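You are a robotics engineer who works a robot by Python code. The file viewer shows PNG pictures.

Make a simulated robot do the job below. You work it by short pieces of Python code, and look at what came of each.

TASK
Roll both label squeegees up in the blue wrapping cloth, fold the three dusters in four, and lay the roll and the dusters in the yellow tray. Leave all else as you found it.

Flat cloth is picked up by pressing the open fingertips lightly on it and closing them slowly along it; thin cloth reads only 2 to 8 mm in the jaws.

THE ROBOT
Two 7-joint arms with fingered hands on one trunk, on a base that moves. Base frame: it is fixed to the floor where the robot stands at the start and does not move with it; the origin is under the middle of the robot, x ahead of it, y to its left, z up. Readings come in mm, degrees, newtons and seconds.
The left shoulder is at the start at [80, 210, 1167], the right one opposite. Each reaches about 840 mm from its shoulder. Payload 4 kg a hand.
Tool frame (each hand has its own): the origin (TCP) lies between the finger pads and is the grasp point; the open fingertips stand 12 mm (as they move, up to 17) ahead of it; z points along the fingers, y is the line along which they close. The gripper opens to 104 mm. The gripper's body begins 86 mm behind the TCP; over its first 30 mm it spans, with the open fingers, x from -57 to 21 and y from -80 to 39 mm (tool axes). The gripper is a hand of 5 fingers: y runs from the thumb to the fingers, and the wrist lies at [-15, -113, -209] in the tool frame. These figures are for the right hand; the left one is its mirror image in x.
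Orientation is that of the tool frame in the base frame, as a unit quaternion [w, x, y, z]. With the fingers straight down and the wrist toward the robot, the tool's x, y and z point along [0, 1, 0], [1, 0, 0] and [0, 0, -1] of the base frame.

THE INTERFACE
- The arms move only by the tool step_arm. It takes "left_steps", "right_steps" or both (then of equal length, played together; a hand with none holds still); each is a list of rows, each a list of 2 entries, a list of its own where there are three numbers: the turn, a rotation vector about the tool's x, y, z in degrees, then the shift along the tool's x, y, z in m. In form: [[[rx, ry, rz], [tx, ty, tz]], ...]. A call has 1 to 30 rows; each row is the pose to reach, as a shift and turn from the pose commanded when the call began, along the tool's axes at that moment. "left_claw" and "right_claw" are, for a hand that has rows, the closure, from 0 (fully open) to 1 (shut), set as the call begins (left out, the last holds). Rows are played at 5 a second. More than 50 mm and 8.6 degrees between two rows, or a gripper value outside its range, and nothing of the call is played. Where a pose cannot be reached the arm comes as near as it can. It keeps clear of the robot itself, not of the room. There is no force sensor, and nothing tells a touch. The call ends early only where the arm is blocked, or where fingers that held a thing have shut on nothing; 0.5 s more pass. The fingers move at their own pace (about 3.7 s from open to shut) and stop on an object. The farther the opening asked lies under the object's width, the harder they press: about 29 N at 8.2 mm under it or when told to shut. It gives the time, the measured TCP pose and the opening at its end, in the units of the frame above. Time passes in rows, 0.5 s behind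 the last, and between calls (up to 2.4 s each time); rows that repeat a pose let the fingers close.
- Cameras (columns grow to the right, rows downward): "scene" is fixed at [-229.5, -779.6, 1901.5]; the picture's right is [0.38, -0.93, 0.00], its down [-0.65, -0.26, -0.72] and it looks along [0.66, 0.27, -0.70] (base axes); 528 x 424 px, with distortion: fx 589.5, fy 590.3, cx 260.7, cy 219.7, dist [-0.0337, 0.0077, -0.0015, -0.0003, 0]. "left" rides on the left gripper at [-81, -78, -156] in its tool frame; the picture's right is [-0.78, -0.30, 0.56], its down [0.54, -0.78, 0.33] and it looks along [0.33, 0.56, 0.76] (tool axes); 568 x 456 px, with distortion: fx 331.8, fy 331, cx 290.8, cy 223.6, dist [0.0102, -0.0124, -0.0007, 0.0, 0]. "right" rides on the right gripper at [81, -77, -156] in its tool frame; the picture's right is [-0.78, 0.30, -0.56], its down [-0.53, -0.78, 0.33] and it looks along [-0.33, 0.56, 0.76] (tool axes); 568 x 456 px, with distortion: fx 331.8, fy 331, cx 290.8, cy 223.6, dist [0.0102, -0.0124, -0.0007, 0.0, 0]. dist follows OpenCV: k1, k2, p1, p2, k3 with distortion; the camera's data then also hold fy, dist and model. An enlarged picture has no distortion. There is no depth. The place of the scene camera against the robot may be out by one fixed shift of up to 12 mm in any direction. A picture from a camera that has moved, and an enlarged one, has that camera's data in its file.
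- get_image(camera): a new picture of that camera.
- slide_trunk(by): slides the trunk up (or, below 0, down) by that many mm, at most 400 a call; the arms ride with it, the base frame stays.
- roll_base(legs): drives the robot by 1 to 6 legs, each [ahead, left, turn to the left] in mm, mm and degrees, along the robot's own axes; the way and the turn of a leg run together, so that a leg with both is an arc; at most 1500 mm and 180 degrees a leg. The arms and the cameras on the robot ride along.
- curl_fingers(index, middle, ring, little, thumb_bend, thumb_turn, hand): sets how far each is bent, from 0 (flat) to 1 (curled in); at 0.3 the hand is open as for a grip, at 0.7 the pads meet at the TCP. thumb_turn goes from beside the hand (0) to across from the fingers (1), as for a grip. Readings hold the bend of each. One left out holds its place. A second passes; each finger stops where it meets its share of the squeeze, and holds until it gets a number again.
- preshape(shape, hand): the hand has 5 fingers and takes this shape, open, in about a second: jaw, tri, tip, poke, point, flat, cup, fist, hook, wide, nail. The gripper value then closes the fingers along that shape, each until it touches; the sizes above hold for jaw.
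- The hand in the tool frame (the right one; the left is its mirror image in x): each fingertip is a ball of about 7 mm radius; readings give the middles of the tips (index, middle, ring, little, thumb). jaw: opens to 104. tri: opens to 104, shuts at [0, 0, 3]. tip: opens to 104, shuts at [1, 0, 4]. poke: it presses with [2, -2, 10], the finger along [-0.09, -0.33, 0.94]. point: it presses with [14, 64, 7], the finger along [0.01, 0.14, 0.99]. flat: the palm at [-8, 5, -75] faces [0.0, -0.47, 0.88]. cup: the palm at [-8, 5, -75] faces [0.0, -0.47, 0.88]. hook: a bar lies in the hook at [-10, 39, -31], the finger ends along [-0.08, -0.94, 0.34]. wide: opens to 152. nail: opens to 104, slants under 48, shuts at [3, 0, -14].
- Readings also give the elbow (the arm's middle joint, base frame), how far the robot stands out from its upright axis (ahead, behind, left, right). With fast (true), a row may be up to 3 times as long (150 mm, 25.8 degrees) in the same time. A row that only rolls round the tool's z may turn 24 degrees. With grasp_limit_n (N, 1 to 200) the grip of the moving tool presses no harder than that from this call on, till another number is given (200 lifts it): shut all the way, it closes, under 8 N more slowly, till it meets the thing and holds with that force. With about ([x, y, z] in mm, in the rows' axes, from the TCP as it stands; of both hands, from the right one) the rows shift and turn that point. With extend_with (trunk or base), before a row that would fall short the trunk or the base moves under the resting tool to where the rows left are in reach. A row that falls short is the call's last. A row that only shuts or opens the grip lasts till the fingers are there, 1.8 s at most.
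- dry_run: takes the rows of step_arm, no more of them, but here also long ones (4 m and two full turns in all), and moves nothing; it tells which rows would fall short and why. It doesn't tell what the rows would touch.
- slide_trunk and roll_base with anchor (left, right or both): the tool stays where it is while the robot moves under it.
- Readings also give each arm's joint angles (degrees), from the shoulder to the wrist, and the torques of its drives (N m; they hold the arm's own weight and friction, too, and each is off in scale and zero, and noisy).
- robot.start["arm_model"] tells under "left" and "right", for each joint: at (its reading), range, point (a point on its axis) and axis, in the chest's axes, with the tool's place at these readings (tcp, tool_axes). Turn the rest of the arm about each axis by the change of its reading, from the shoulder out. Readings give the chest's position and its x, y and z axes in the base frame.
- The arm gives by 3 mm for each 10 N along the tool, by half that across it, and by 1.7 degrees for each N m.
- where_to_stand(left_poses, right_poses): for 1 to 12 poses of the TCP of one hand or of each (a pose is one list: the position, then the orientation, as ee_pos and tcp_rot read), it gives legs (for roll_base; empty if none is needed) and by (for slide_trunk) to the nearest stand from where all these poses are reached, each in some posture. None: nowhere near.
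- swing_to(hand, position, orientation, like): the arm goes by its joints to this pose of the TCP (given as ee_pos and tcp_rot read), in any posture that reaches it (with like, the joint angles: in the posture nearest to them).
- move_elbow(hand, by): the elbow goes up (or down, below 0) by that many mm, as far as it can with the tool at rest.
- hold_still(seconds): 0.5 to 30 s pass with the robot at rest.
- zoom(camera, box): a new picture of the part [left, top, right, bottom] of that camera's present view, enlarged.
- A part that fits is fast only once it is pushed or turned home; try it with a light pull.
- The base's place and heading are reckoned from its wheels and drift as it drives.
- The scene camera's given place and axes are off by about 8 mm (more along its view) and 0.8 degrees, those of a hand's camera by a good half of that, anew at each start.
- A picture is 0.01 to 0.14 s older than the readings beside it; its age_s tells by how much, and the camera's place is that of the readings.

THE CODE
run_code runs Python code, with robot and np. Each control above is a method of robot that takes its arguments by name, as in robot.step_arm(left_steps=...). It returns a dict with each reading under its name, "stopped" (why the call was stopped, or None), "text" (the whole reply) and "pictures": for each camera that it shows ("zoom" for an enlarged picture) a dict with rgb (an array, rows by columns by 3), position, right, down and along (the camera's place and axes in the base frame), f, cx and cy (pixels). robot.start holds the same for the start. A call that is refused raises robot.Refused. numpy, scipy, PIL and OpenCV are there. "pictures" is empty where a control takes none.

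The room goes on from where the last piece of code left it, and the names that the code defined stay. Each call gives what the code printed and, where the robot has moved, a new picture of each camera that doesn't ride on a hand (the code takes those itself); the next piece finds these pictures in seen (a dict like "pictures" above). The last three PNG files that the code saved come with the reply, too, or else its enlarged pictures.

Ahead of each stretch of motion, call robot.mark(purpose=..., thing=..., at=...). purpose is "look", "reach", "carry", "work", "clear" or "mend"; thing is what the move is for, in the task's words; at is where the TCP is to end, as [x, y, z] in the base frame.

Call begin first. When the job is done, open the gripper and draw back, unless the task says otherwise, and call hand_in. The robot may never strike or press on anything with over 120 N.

Request:
begin()

```text
The code runs in /workdir/runs/start0.
time_s: 0.0
left_ee_pos: [422.0, -70.1, 1080.8]
left_tcp_rot: [-0.001, 0.708, 0.706, 0.002]
left_opening: 103.7
left_shape: jaw
left_bend: [0.3, 0.3, 0.3, 0.3, 0.3, 0.97]
left_fingertips: [[-6.0, 57.4, 3.1], [10.4, 59.5, 3.6], [28.4, 59.7, 0.0], [43.1, 57.3, -19.2], [0.3, -59.6, 2.4]]
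left_joint angles: [-83.5, 74.8, 45.1, 96.9, -74.6, -97.9, -0.9]
left_joint torques: [0.01, 12.29, -4.72, 0.4, -0.05, 0.88, 0.23]
left_elbow: [98.0, -76.0, 1075.0]
right_ee_pos: [395.0, -468.2, 1037.7]
right_tcp_rot: [-0.001, 0.706, 0.708, -0.002]
right_opening: 103.7
right_shape: jaw
right_bend: [0.3, 0.3, 0.3, 0.3, 0.3, 0.97]
right_fingertips: [[6.0, 57.5, 3.2], [-11.0, 58.4, 4.3], [-27.5, 58.9, -0.8], [-42.8, 56.9, -19.6], [0.1, -59.1, 2.4]]
right_joint angles: [89.9, 67.2, -47.9, 102.0, 72.7, -96.5, -3.7]
right_joint torques: [0.22, 14.14, 5.3, 1.25, 0.03, 1.49, -0.07]
right_elbow: [66.0, -481.0, 1038.0]
trunk travel left (down, up): [-542.0, 298.0]
robot x, y, heading: [-2.3, -1.4, -0.1]
stands out: [500.0, 270.0, 280.0, 550.0]
chest position: [1.9, -2.6, 1166.9]
chest axes: [[1.0, 0.0, -0.0016], [0.0, 1.0, 0.0022], [0.0016, -0.0022, 1.0]]
at 0 s; pictures: scene
```

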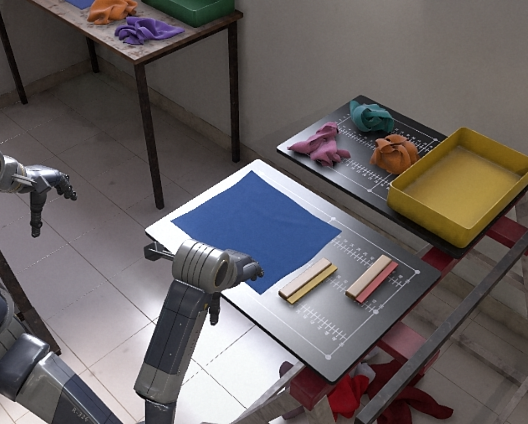

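```python
import numpy as np, json
from PIL import Image
print(robot.start.keys())
for k,v in robot.start.items():
    if k not in ('pictures','text'): print(k, v)
p=robot.start['pictures']['scene']
print({k:v for k,v in p.items() if k!='rgb'})
z=robot.zoom(camera='scene',box=[264,80,528,292])
print(z['text'])
print({k:v for k,v in z['pictures']['zoom'].items() if k!='rgb'})
Image.fromarray(z['pictures']['zoom']['rgb']).save('z1.png')
z=robot.zoom(camera='scene',box=[140,150,450,399])
Image.fromarray(z['pictures']['zoom']['rgb']).save('z2.png')
l=robot.get_image(camera='left');r=robot.get_image(camera='right')
Image.fromarray(np.hstack([l['pictures']['left']['rgb'],r['pictures']['right']['rgb']])).save('h.png')
```

```text
dict_keys(['stopped', 'text', 'time_s', 'left_ee_pos', 'left_tcp_rot', 'left_opening', 'left_shape', 'left_bend', 'left_fingertips', 'left_joint angles', 'left_joint torques', 'left_elbow', 'right_ee_pos', 'right_tcp_rot', 'right_opening', 'right_shape', 'right_bend', 'right_fingertips', 'right_joint angles', 'right_joint torques', 'right_elbow', 'trunk travel left (down, up)', 'robot x, y, heading', 'stands out', 'chest position', 'chest axes', 'pictures', 'arm_model'])
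stopped None
time_s 0.0
left_ee_pos [422.0, -70.1, 1080.8]
left_tcp_rot [-0.001, 0.708, 0.706, 0.002]
left_opening 103.7
left_shape jaw
left_bend [0.3, 0.3, 0.3, 0.3, 0.3, 0.97]
left_fingertips [[-6.0, 57.4, 3.1], [10.4, 59.5, 3.6], [28.4, 59.7, 0.0], [43.1, 57.3, -19.2], [0.3, -59.6, 2.4]]
left_joint angles [-83.5, 74.8, 45.1, 96.9, -74.6, -97.9, -0.9]
left_joint torques [0.01, 12.29, -4.72, 0.4, -0.05, 0.88, 0.23]
left_elbow [98.0, -76.0, 1075.0]
right_ee_pos [395.0, -468.2, 1037.7]
right_tcp_rot [-0.001, 0.706, 0.708, -0.002]
right_opening 103.7
right_shape jaw
right_bend [0.3, 0.3, 0.3, 0.3, 0.3, 0.97]
right_fingertips [[6.0, 57.5, 3.2], [-11.0, 58.4, 4.3], [-27.5, 58.9, -0.8], [-42.8, 56.9, -19.6], [0.1, -59.1, 2.4]]
right_joint angles [89.9, 67.2, -47.9, 102.0, 72.7, -96.5, -3.7]
right_joint torques [0.22, 14.14, 5.3, 1.25, 0.03, 1.49, -0.07]
right_elbow [66.0, -481.0, 1038.0]
trunk travel left (down, up) [-542.0, 298.0]
robot x, y, heading [-2.3, -1.4, -0.1]
stands out [500.0, 270.0, 280.0, 550.0]
chest position [1.9, -2.6, 1166.9]
chest axes [[1.0, 0.0, -0.0016], [0.0, 1.0, 0.0022], [0.0016, -0.0022, 1.0]]
arm_model {'left': {'at': [-83.49, 74.77, 45.07, 96.94, -74.65, -97.91, -0.94], 'range': [[-107.0, 107.0], [-66.0, 124.0], [-147.0, 147.0], [2.0, 147.0], [-164.0, 164.0], [-115.0, 115.0], [-172.0, 172.0]], 'point': [[78.0, 212.7, 69.8], [78.2, 212.6, -0.2], [88.0, 126.2, -23.7], [96.7, -73.1, -92.0], [160.4, -52.5, -20.4], [304.2, -49.6, 124.3], [346.6, -49.8, 68.6]], 'axis': [[-0.0016, 0.0022, 1.0], [-0.9935, -0.1135, -0.0013], [-0.1099, 0.9592, 0.2604], [-0.6817, -0.2634, 0.6826], [-0.7048, -0.0141, -0.7093], [0.009, -0.9999, 0.011], [-0.6056, 0.0034, 0.7958]], 'slides': [False, False, False, False, False, False, False], 'tcp': [418.6, -65.3, -84.4], 'tool_axes':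 [[0.0041, 1.0, -0.0011], [1.0, -0.0041, 0.0047], [0.0047, -0.0011, -1.0]]}, 'right': {'at': [89.86, 67.22, -47.91, 102.03, 72.65, -96.48, -3.66], 'range': [[-107.0, 107.0], [-66.0, 124.0], [-147.0, 147.0], [2.0, 147.0], [-164.0, 164.0], [-115.0, 115.0], [-172.0, 172.0]], 'point': [[78.0, -207.3, 70.7], [78.2, -207.4, 0.7], [78.4, -290.5, -34.0], [64.2, -479.2, -127.2], [130.6, -465.6, -56.4], [278.5, -477.6, 83.6], [320.6, -477.8, 27.7]], 'axis': [[0.0016, -0.0022, -1.0], [-1.0, -0.0025, -0.0016], [0.0029, -0.9229, -0.3851], [-0.6707, -0.2874, 0.6838], [0.7248, -0.0584, 0.6865], [-0.0498, -0.9982, -0.0324], [0.601, -0.004, -0.7993]], 'slides': [False, False, False, False, False, False, False], 'tcp': [391.7, -463.7, -125.8], 'tool_axes': [[-0.0012, 1.0, -0.006], [1.0, 0.0012, -0.0011], [-0.0011, -0.006, -1.0]]}}
{'position': array([-229.5, -779.6, 1901.5]), 'right': array([ 0.3754, -0.9269,  0.    ]), 'down': array([-0.6465, -0.2618, -0.7166]), 'along': array([ 0.6642,  0.269 , -0.6975]), 'f': 589.5, 'cx': 260.7, 'cy': 219.7, 'fy': 590.3, 'dist': array([-0.0337,  0.0077, -0.0015, -0.0003,  0.    ]), 'model': 'radial', 'age_s': 0.11}
1.98 times; it has an f, cx and cy of its own
{'position': array([-229.5, -779.6, 1901.5]), 'right': array([ 0.3754, -0.9269,  0.    ]), 'down': array([-0.6465, -0.2618, -0.7166]), 'along': array([ 0.6642,  0.269 , -0.6975]), 'f': 1169.4, 'cx': -6.6, 'cy': 279.3, 'age_s': 0.11}
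at 0 s; pictures: z1.png, z2.png, h.png
```

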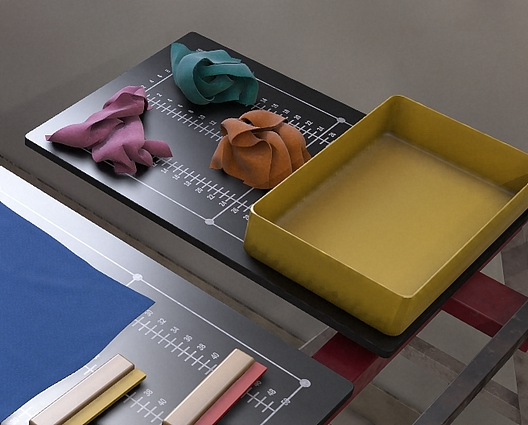

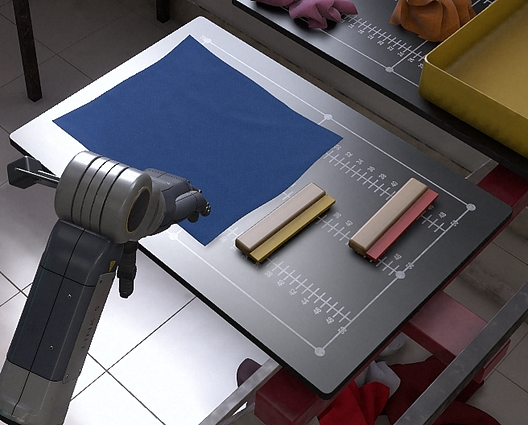

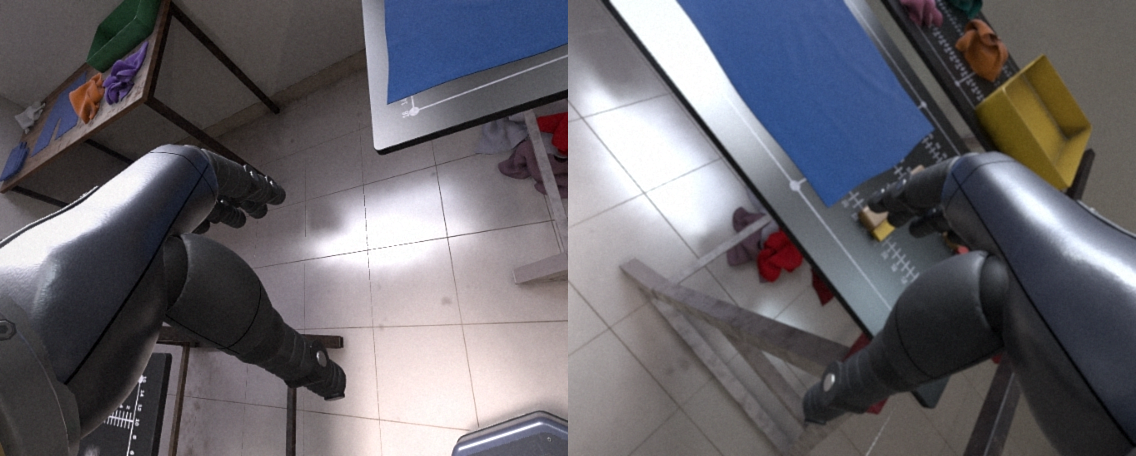

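```python
import cv2
from scipy.spatial.transform import Rotation as Rot
def ray(p,uv):
    u,v=uv
    K=np.array([[p['f'],0,p['cx']],[0,p.get('fy',p['f']),p['cy']],[0,0,1.]])
    if 'dist' in p:
        x,y=cv2.undistortPoints(np.array([[[u,v]]],float),K,np.array(p['dist'],float))[0,0]
    else:
        x,y=(u-K[0,2])/K[0,0],(v-K[1,2])/K[1,1]
    d=np.array(p['right'])*x+np.array(p['down'])*y+np.array(p['along'])
    return np.array(p['position'],float),d/np.linalg.norm(d)
def onz(p,uv,z):
    o,d=ray(p,uv); return o+d*(z-o[2])/d[2]
def proj(p,P):
    P=np.atleast_2d(np.array(P,float))-np.array(p['position'])
    c=np.stack([P@p['right'],P@p['down'],P@p['along']],1)
    x=c[:,0]/c[:,2];y=c[:,1]/c[:,2]
    if 'dist' in p:
        k1,k2,p1,p2,k3=p['dist'];r2=x*x+y*y;f=1+k1*r2+k2*r2*r2+k3*r2**3
        x,y=x*f+2*p1*x*y+p2*(r2+2*x*x), y*f+p1*(r2+2*y*y)+2*p2*x*y
    return np.stack([p['f']*x+p['cx'],p.get('fy',p['f'])*y+p['cy']],1)
def tri(*obs):
    A=np.zeros((3,3));b=np.zeros(3);R=[]
    for p,uv in obs:
        o,d=ray(p,uv);M=np.eye(3)-np.outer(d,d);A+=M;b+=M@o;R.append((o,M))
    X=np.linalg.solve(A,b)
    return X,[round(float(np.linalg.norm(M@(X-o))),1) for o,M in R]
def zoom(cam,box):
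    return robot.zoom(camera=cam,box=[int(b) for b in box])['pictures']['zoom']
def img(cam): return robot.get_image(camera=cam)['pictures'][cam]
def save(name,*ps,s=1):
    ims=[p['rgb'] if isinstance(p,dict) else p for p in ps]
    h=max(i.shape[0] for i in ims)
    ims=[np.pad(i,((0,h-i.shape[0]),(0,0),(0,0))) for i in ims]
    a=np.hstack(ims)
    if s!=1: a=cv2.resize(a,None,fx=s,fy=s,interpolation=cv2.INTER_CUBIC)
    Image.fromarray(a).save(name)
np.set_printoptions(precision=1,suppress=True)
S0=robot.start['pictures']['scene'];L0=img('left');R0=img('right')
za=zoom('scene',[275,110,363,181]);zb=zoom('scene',[335,85,423,156]);zc=zoom('scene',[350,120,438,191])
save('a.png',za,zb,zc)
zd=zoom('scene',[265,245,353,316]);ze=zoom('scene',[330,245,418,316])
save('b.png',zd,ze)
save('c.png',L0,R0,s=1.7)
```

```text
at 0 s; pictures: a.png, b.png, c.png
```

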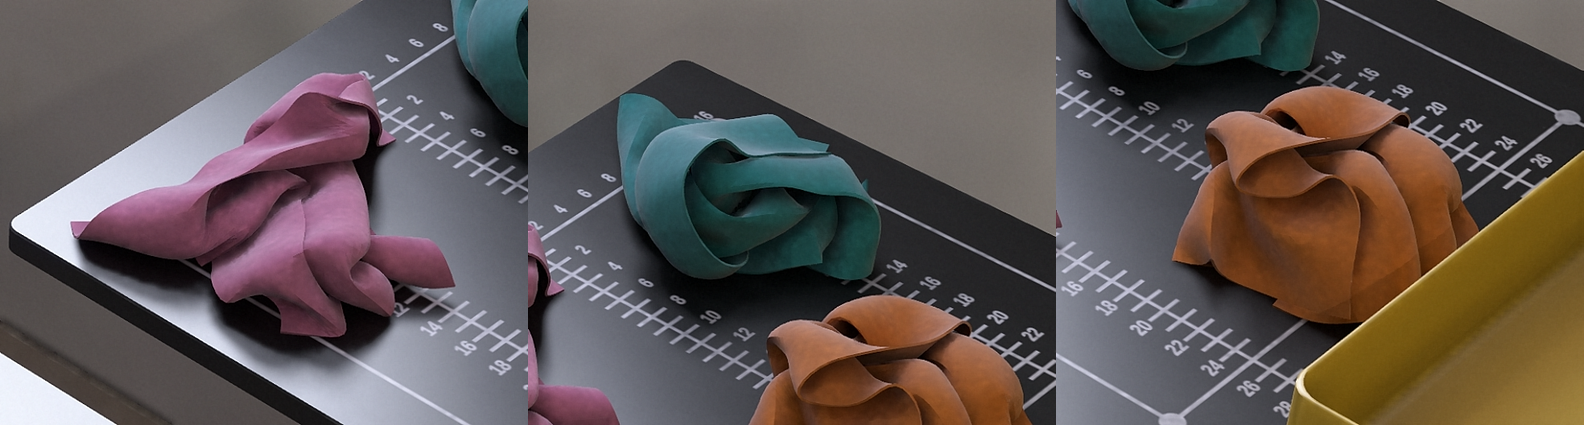

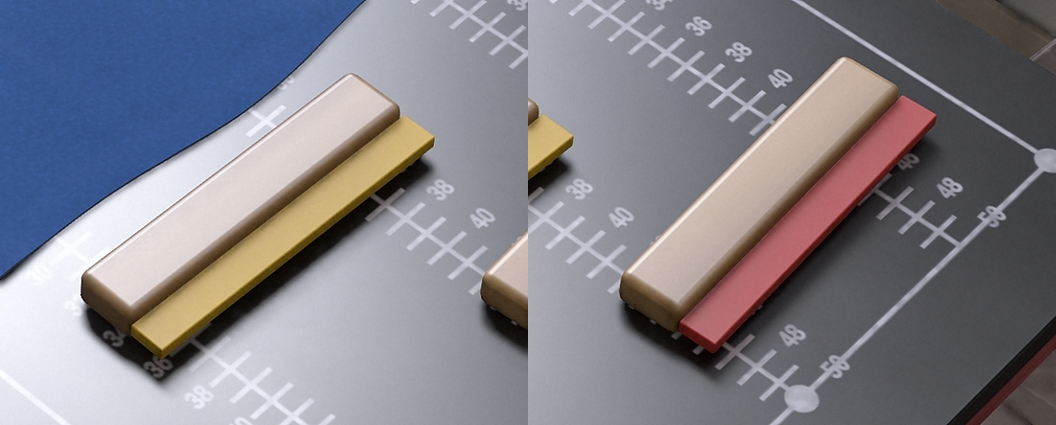

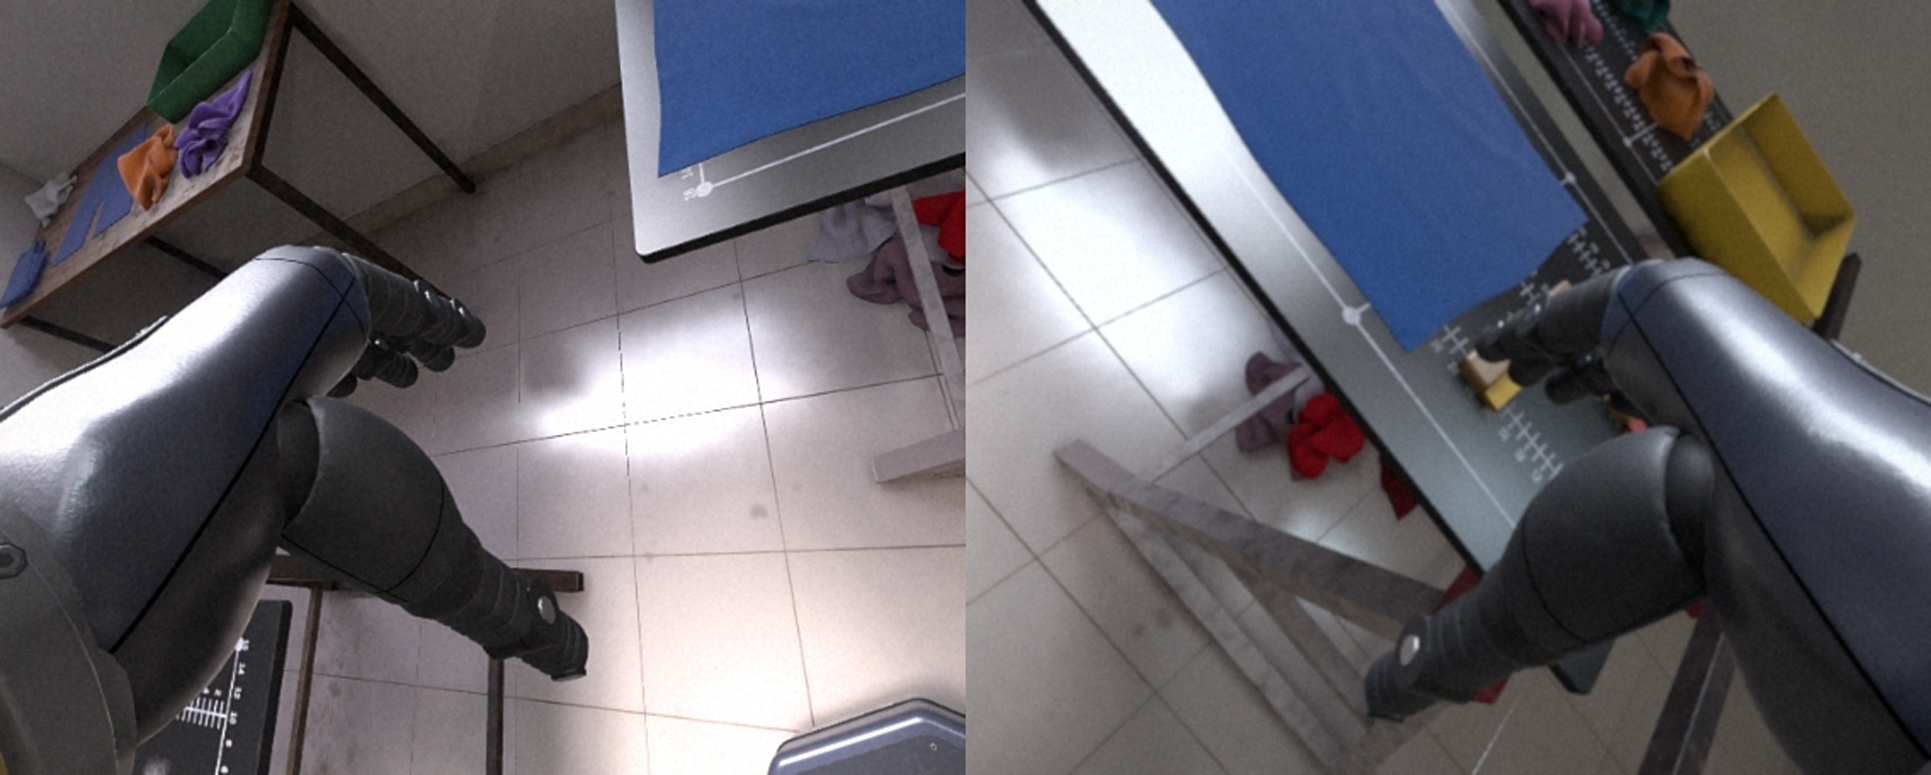

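```python
def R0p(u,v): return ((u+.5)/1.7-.5-568,(v+.5)/1.7-.5)
def L0p(u,v): return ((u+.5)/1.7-.5,(v+.5)/1.7-.5)
zs1=zoom('scene',[140,150,450,399])
print(tri((zs1,(52,120)),(L0,L0p(659,176))))
print(tri((zs1,(206,246)),(R0,R0p(1407,352))))
print(tri((zs1,(343,139)),(R0,R0p(1588,221))))
print(tri((zs1,(328,117)),(R0,R0p(1568,178))))
print(tri((zs1,(175,236)),(R0,R0p(1352,316))))
zs2=zoom('scene',[264,80,528,292])
print(tri((zs2,(210,222)),(R0,R0p(1629,142))))
print(tri((zs2,(396,96)),(R0,R0p(1775,94))))
print(tri((zs2,(250,208)),(R0,R0p(1660,187))))
print(tri((zs2,(408,297)),(R0,R0p(1815,322))))
zr=zoom('right',[300,0,568,215]);save('a.png',zr,s=2)
zr2=zoom('right',[180,80,400,257]);save('b.png',zr2,s=2)
save('c.png',zs1,zs2,s=1.8)
```

```text
(array([ 648.1, -187.6,  901.5]), [7.9, 7.9])
(array([ 528.9, -476. ,  883.8]), [6.2, 6.2])
(array([ 774. , -584.6,  892. ]), [5.6, 5.6])
(array([ 811.5, -550.8,  889. ]), [5.1, 5.1])
(array([ 528.8, -432.2,  883.3]), [5.8, 5.8])
(array([ 941.8, -608.5,  893.9]), [5.4, 5.4])
(array([1222.1, -791.4,  956.7]), [4.8, 4.8])
(array([ 948.5, -663.9,  901.2]), [17.5, 17.5])
(array([ 826.9, -863.8,  954.8]), [2.8, 2.8])
at 0 s; pictures: a.png, b.png, c.png
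```

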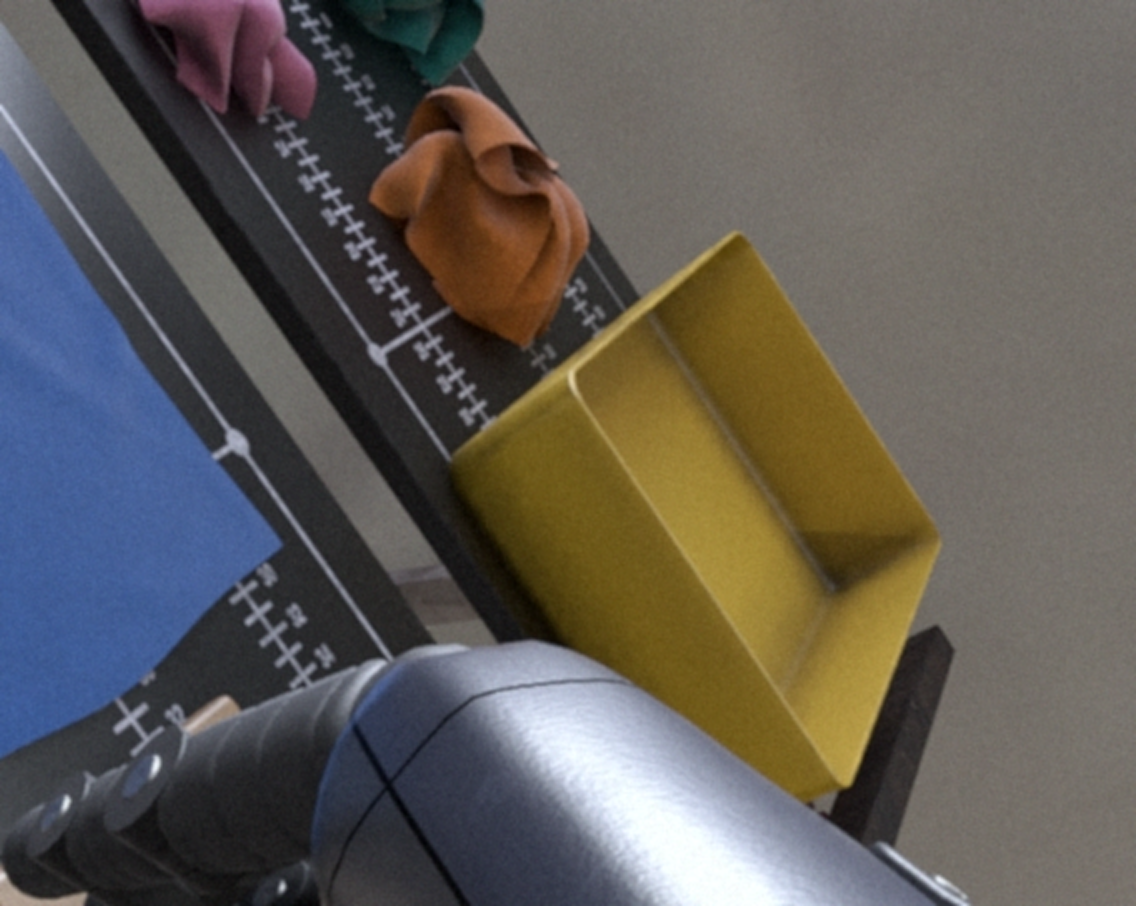

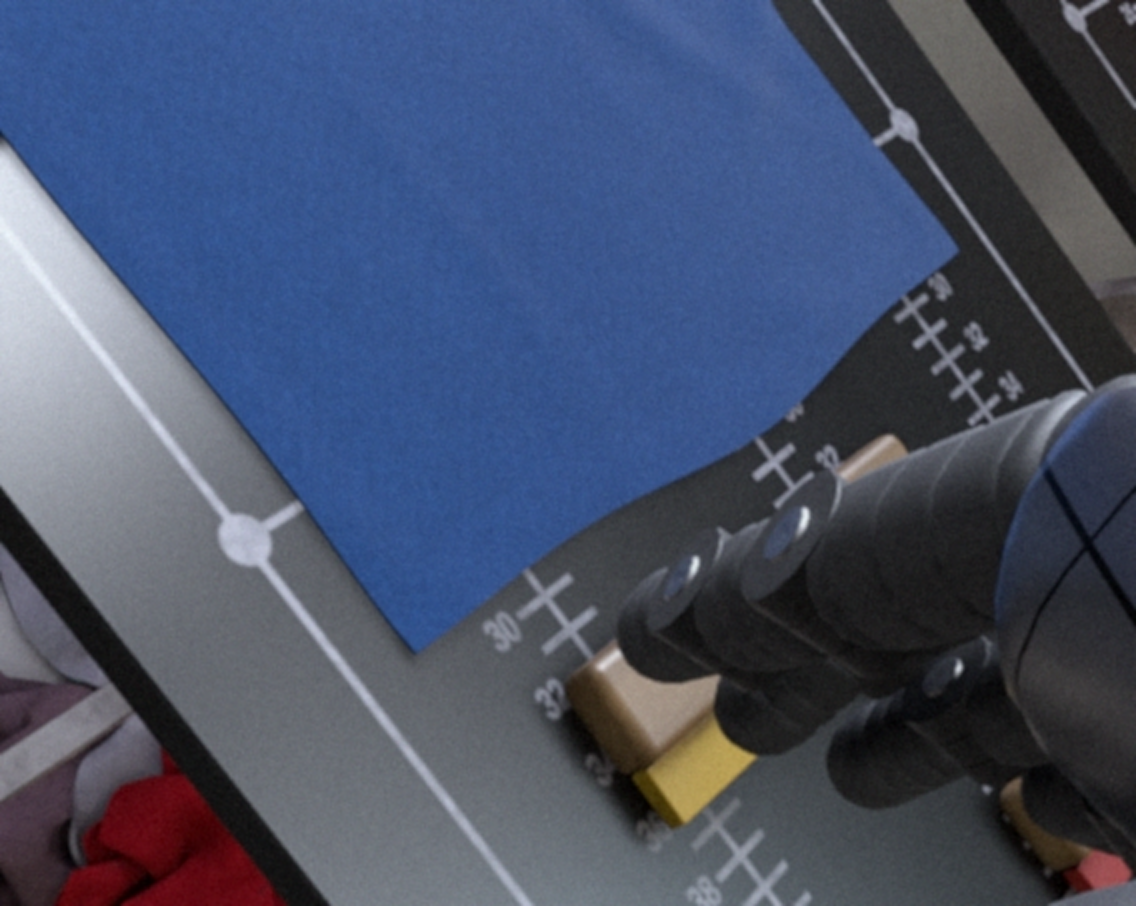

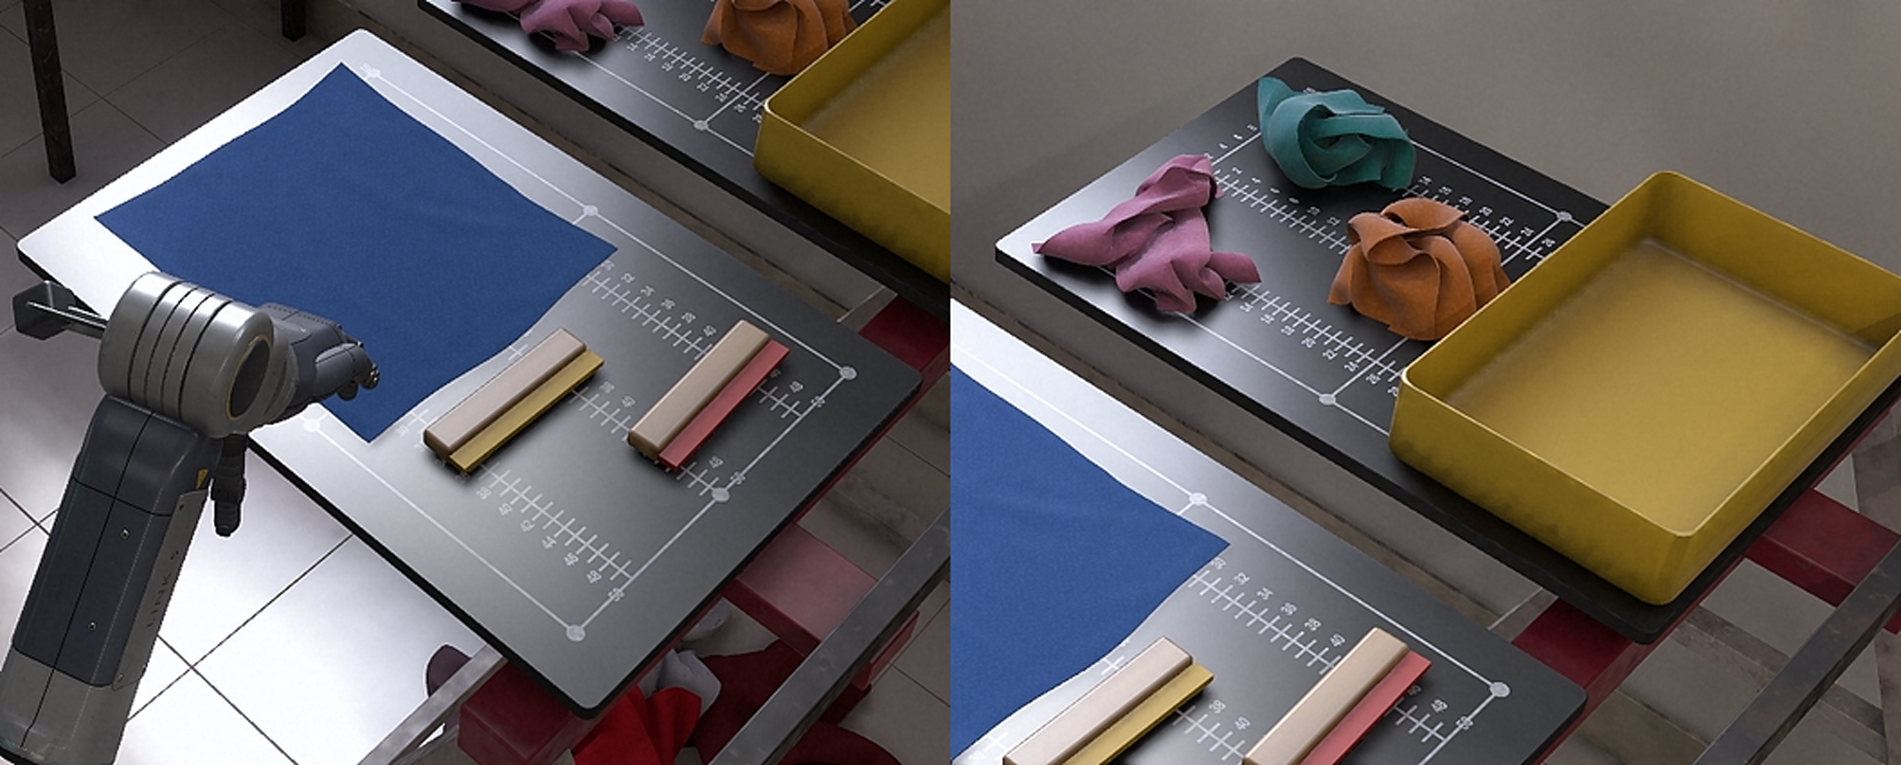

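```python
def topdown(p,z,xr,yr,res=1.0,grid=50,yaw=0,org=(0,0)):
    # picture: up = +u (x), right = -v (y); frame turned by yaw about org
    us=np.arange(xr[1],xr[0],-res);vs=np.arange(yr[1],yr[0],-res)
    U,V=np.meshgrid(us,vs,indexing='ij')
    c,s=np.cos(np.radians(yaw)),np.sin(np.radians(yaw))
    P=np.stack([org[0]+c*U-s*V,org[1]+s*U+c*V,np.full_like(U,z,dtype=float)],-1).reshape(-1,3)
    uv=proj(p,P)
    Q=P-np.array(p['position']);dep=Q@p['along']
    bad=(dep<=1)|(np.hypot(Q@p['right'],Q@p['down'])>1.4*dep)
    uv[bad]=-10
    uv=uv.reshape(U.shape+(2,)).astype(np.float32)
    im=cv2.remap(p['rgb'],uv[...,0],uv[...,1],cv2.INTER_CUBIC)
    im=np.ascontiguousarray(im)
    if grid:
        ov=im.copy()
        for u in np.arange(np.ceil(xr[0]/grid)*grid,xr[1],grid):
            r=int(round((xr[1]-u)/res));cv2.line(ov,(0,r),(im.shape[1],r),(255,255,0),1);cv2.putText(im,str(int(u)),(2,r-2),0,0.4,(255,0,0),1);cv2.putText(ov,str(int(u)),(2,r-2),0,0.4,(255,0,0),1)
        for v in np.arange(np.ceil(yr[0]/grid)*grid,yr[1],grid):
            r=int(round((yr[1]-v)/res));cv2.line(ov,(r,0),(r,im.shape[0]),(255,255,0),1);cv2.putText(im,str(int(v)),(r+2,12),0,0.4,(255,0,0),1);cv2.putText(ov,str(int(v)),(r+2,12),0,0.4,(255,0,0),1)
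        im=cv2.addWeighted(ov,0.3,im,0.7,0)
    return im
save('a.png',topdown(S0,890,(300,1350),(-1150,-50),1.2,100),topdown(R0,890,(300,1350),(-1150,-50),1.2,100))
save('b.png',topdown(S0,0,(-300,2000),(-1500,800),3.5,200),topdown(R0,0,(-300,2000),(-1500,800),3.5,200),topdown(L0,0,(-300,2000),(-1500,800),3.5,200))
save('c.png',S0,s=2.5)
```

```text
at 0 s; pictures: a.png, b.png, c.png
```

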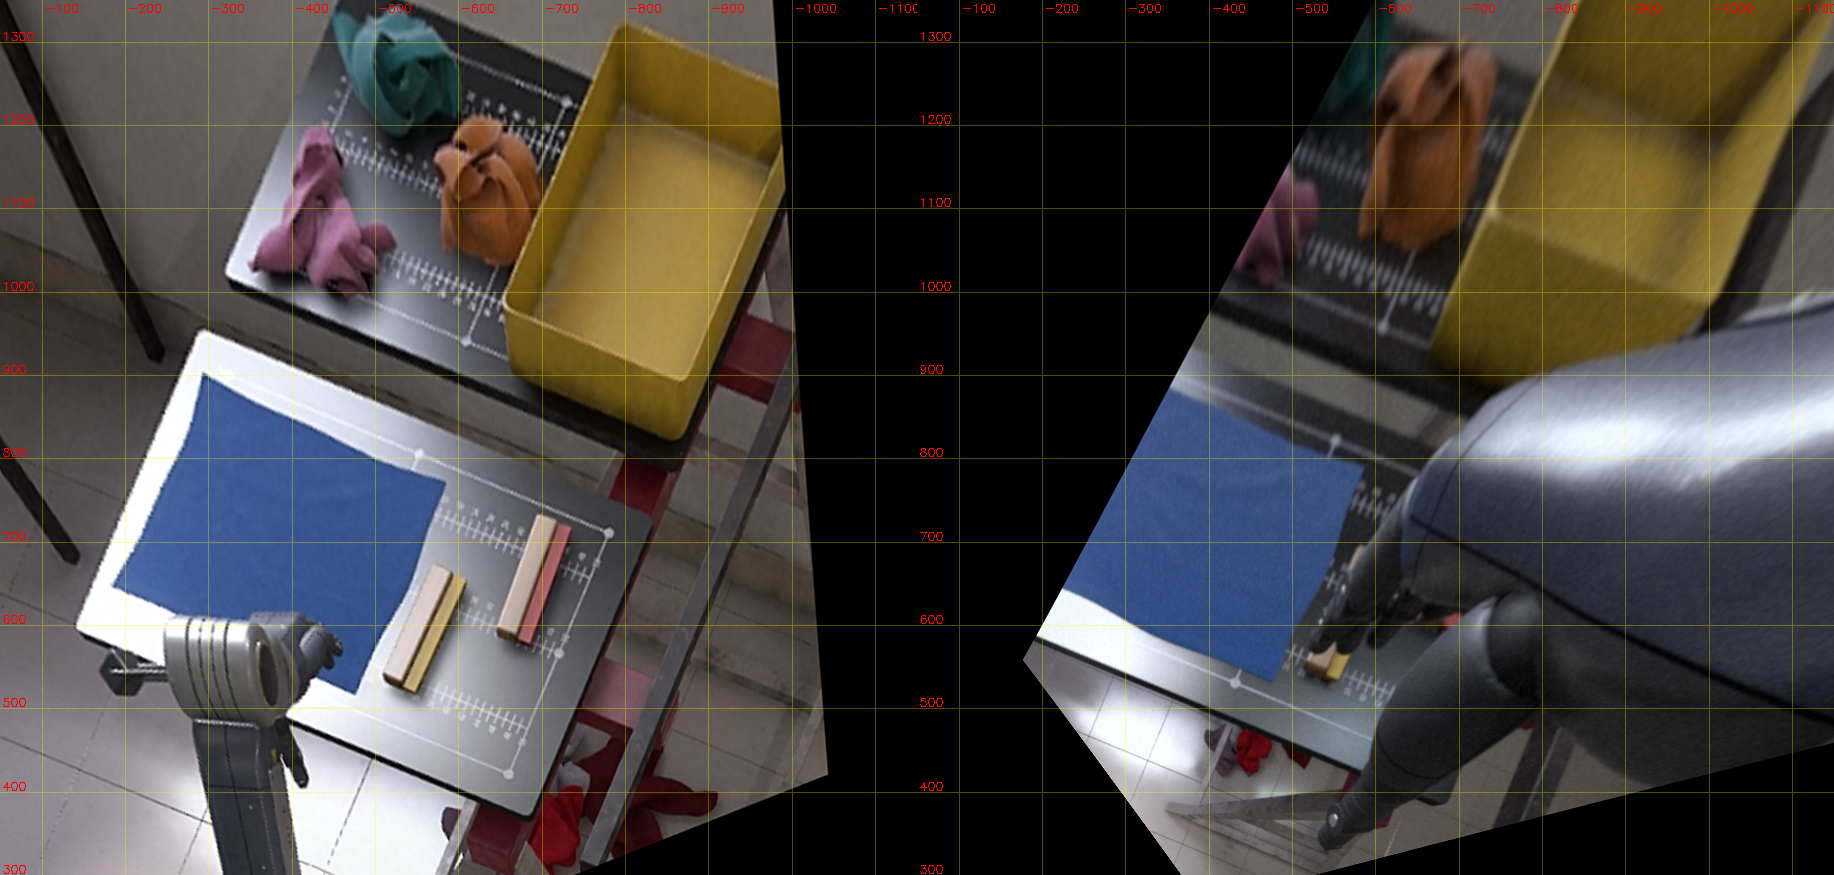

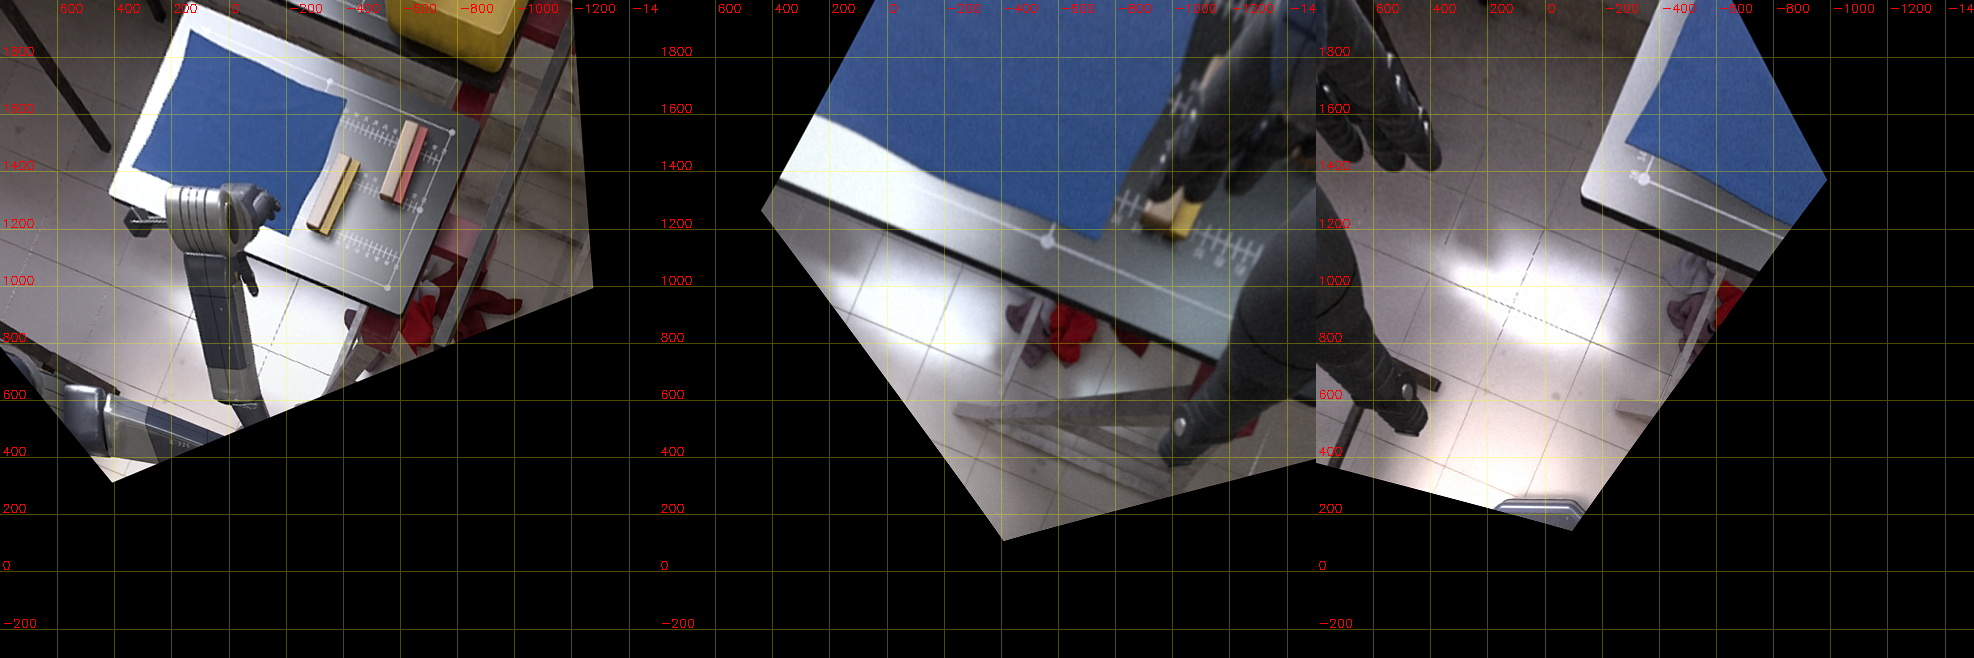

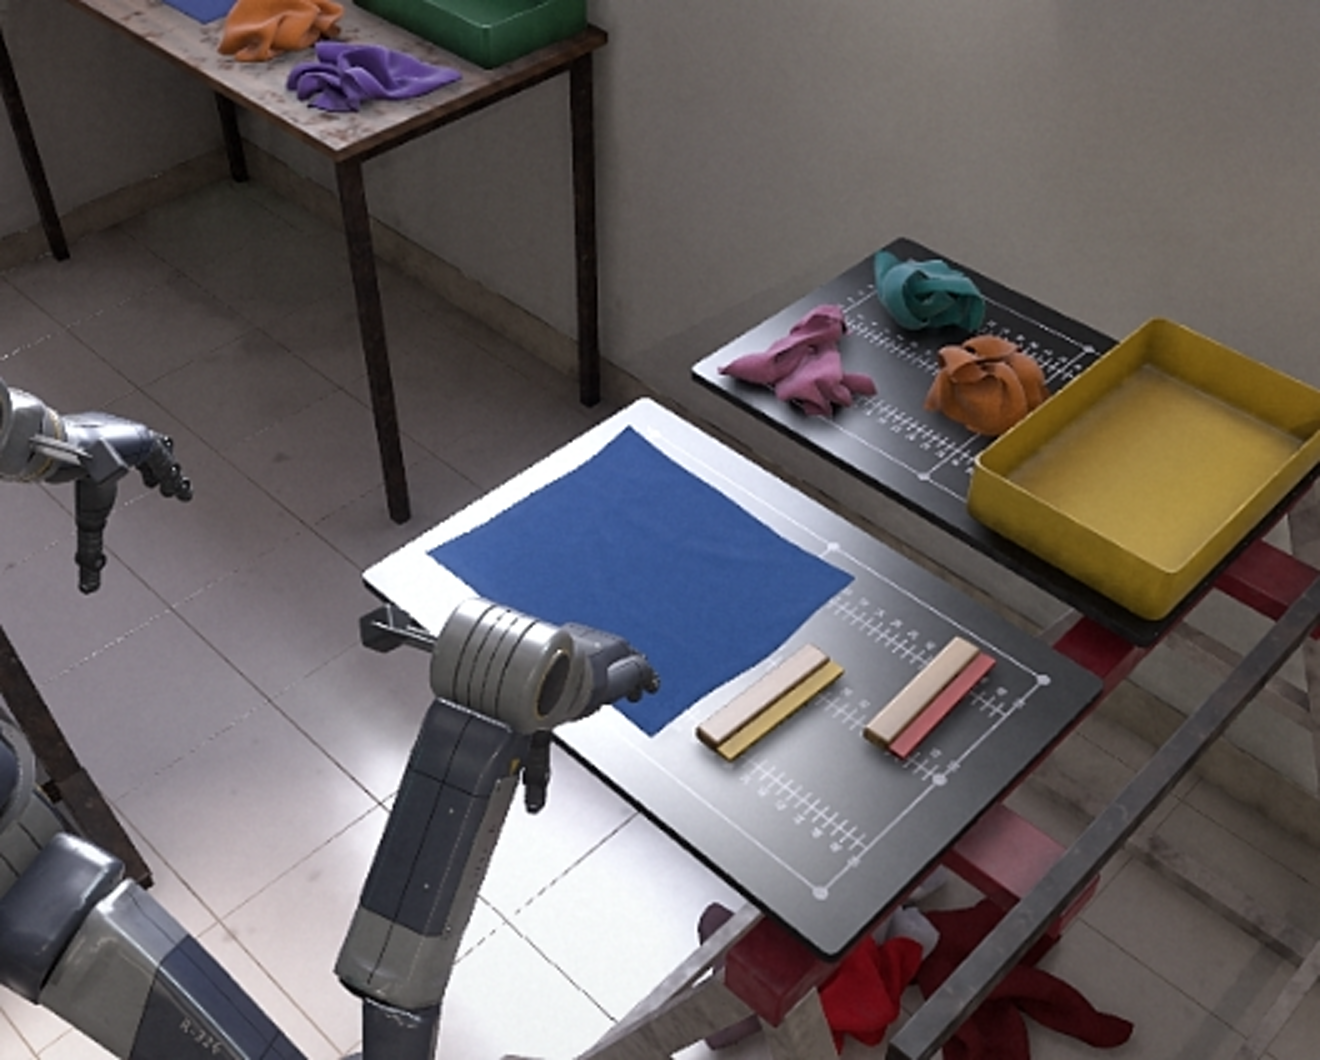

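```python
z1=zoom('left',[60,270,380,456]);z2=zoom('left',[400,200,568,456]);z3=zoom('scene',[0,200,200,424])
save('a.png',z1,z2,s=1.6);save('b.png',z3,zoom('right',[0,200,300,456]),s=1.6)
S2=lambda u,v:((u+.5)/2.5-.5,(v+.5)/2.5-.5)
O=np.array([598,-140.]);a=np.radians(-22.8);U=np.array([np.cos(a),np.sin(a)]);V=np.array([-np.sin(a),np.cos(a)])
def uvof(P): d=np.array(P[:2])-O; return np.array([d@U,d@V])
for n,px in dict(leg1=(400,521),leg2=(590,404),leg3=(150,885),wall1=(640,415),wall2=(1300,850),wall3=(250,180)).items():
    P=onz(S0,S2(*px),0);print(n,P,uvof(P))
for n,px in dict(foot_tab=(582,582),footA=(876,470),footA2=(877,481),leg=(470,190)).items():
    P=onz(L0,L0p(*px),0);print(n,P,uvof(P))
P=onz(R0,R0p(1058,455),0);print(P,uvof(P))
print(tri((L0,L0p(873,457)),(R0,R0p(1058,453))))
print(L0['position'],R0['position'])
def Q(yaw,pitch=0,roll=0):
    R=Rot.from_euler('z',yaw,degrees=True)*Rot.from_matrix(np.array([[0,1,0],[1,0,0],[0,0,-1.]]).T)*Rot.from_euler('xy',[-pitch,roll],degrees=True)
    return R
def wxyz(R): q=R.as_quat(); return [float(q[3]),float(q[0]),float(q[1]),float(q[2])]
print(Q(0,30).as_matrix())
for yaw in (-22,-67,-112):
    r=robot.where_to_stand(left_poses=[[1260,-530,930]+wxyz(Q(yaw,20)),[1020,-840,910]+wxyz(Q(yaw,20))]);print(yaw,r['text'])
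```

```text
leg1 [1474.7  425.3    0. ] [589.1 860.9]
leg2 [1931.8  234.6    0. ] [1084.4  862.2]
leg3 [626.3 383.9   0. ] [-177.   493.9]
wall1 [1937.4  125.5   -0. ] [1131.8  763.8]
wall2 [ 1341.3 -1219.8     0. ] [1103.7 -707.4]
wall3 [2431.1 1384.7    0. ] [1099. 2116.]
foot_tab [646.1 372.5  -0. ] [-154.2  491.1]
footA [ 587.5 -256.1    0. ] [  35.3 -111.1]
footA2 [ 569.8 -246.     0. ] [  15.1 -108.6]
leg [2000.2  218.8    0. ] [1153.6  874.1]
[ 553.1 -240.8    0. ] [  -2.3 -110.3]
(array([ 553.7, -254. ,  141.8]), [25.4, 25.4])
[ 344.3 -152.  1236.7] [ 317.9 -386.9 1193.5]
[[ 0.   0.9  0.5]
 [ 1.   0.   0. ]
 [ 0.   0.5 -0.9]]
-22 legs: [[975.0, -225.0, 0.0], [0.0, 0.0, -90.0]]
by: 0.0
-67 legs: [[900.0, -150.0, 0.0], [0.0, 0.0, -90.0]]
by: -200.0
-112 legs: [[900.0, -150.0, 0.0], [0.0, 0.0, -90.0]]
by: 0.0
at 0 s; pictures: scene, a.png, b.png
```

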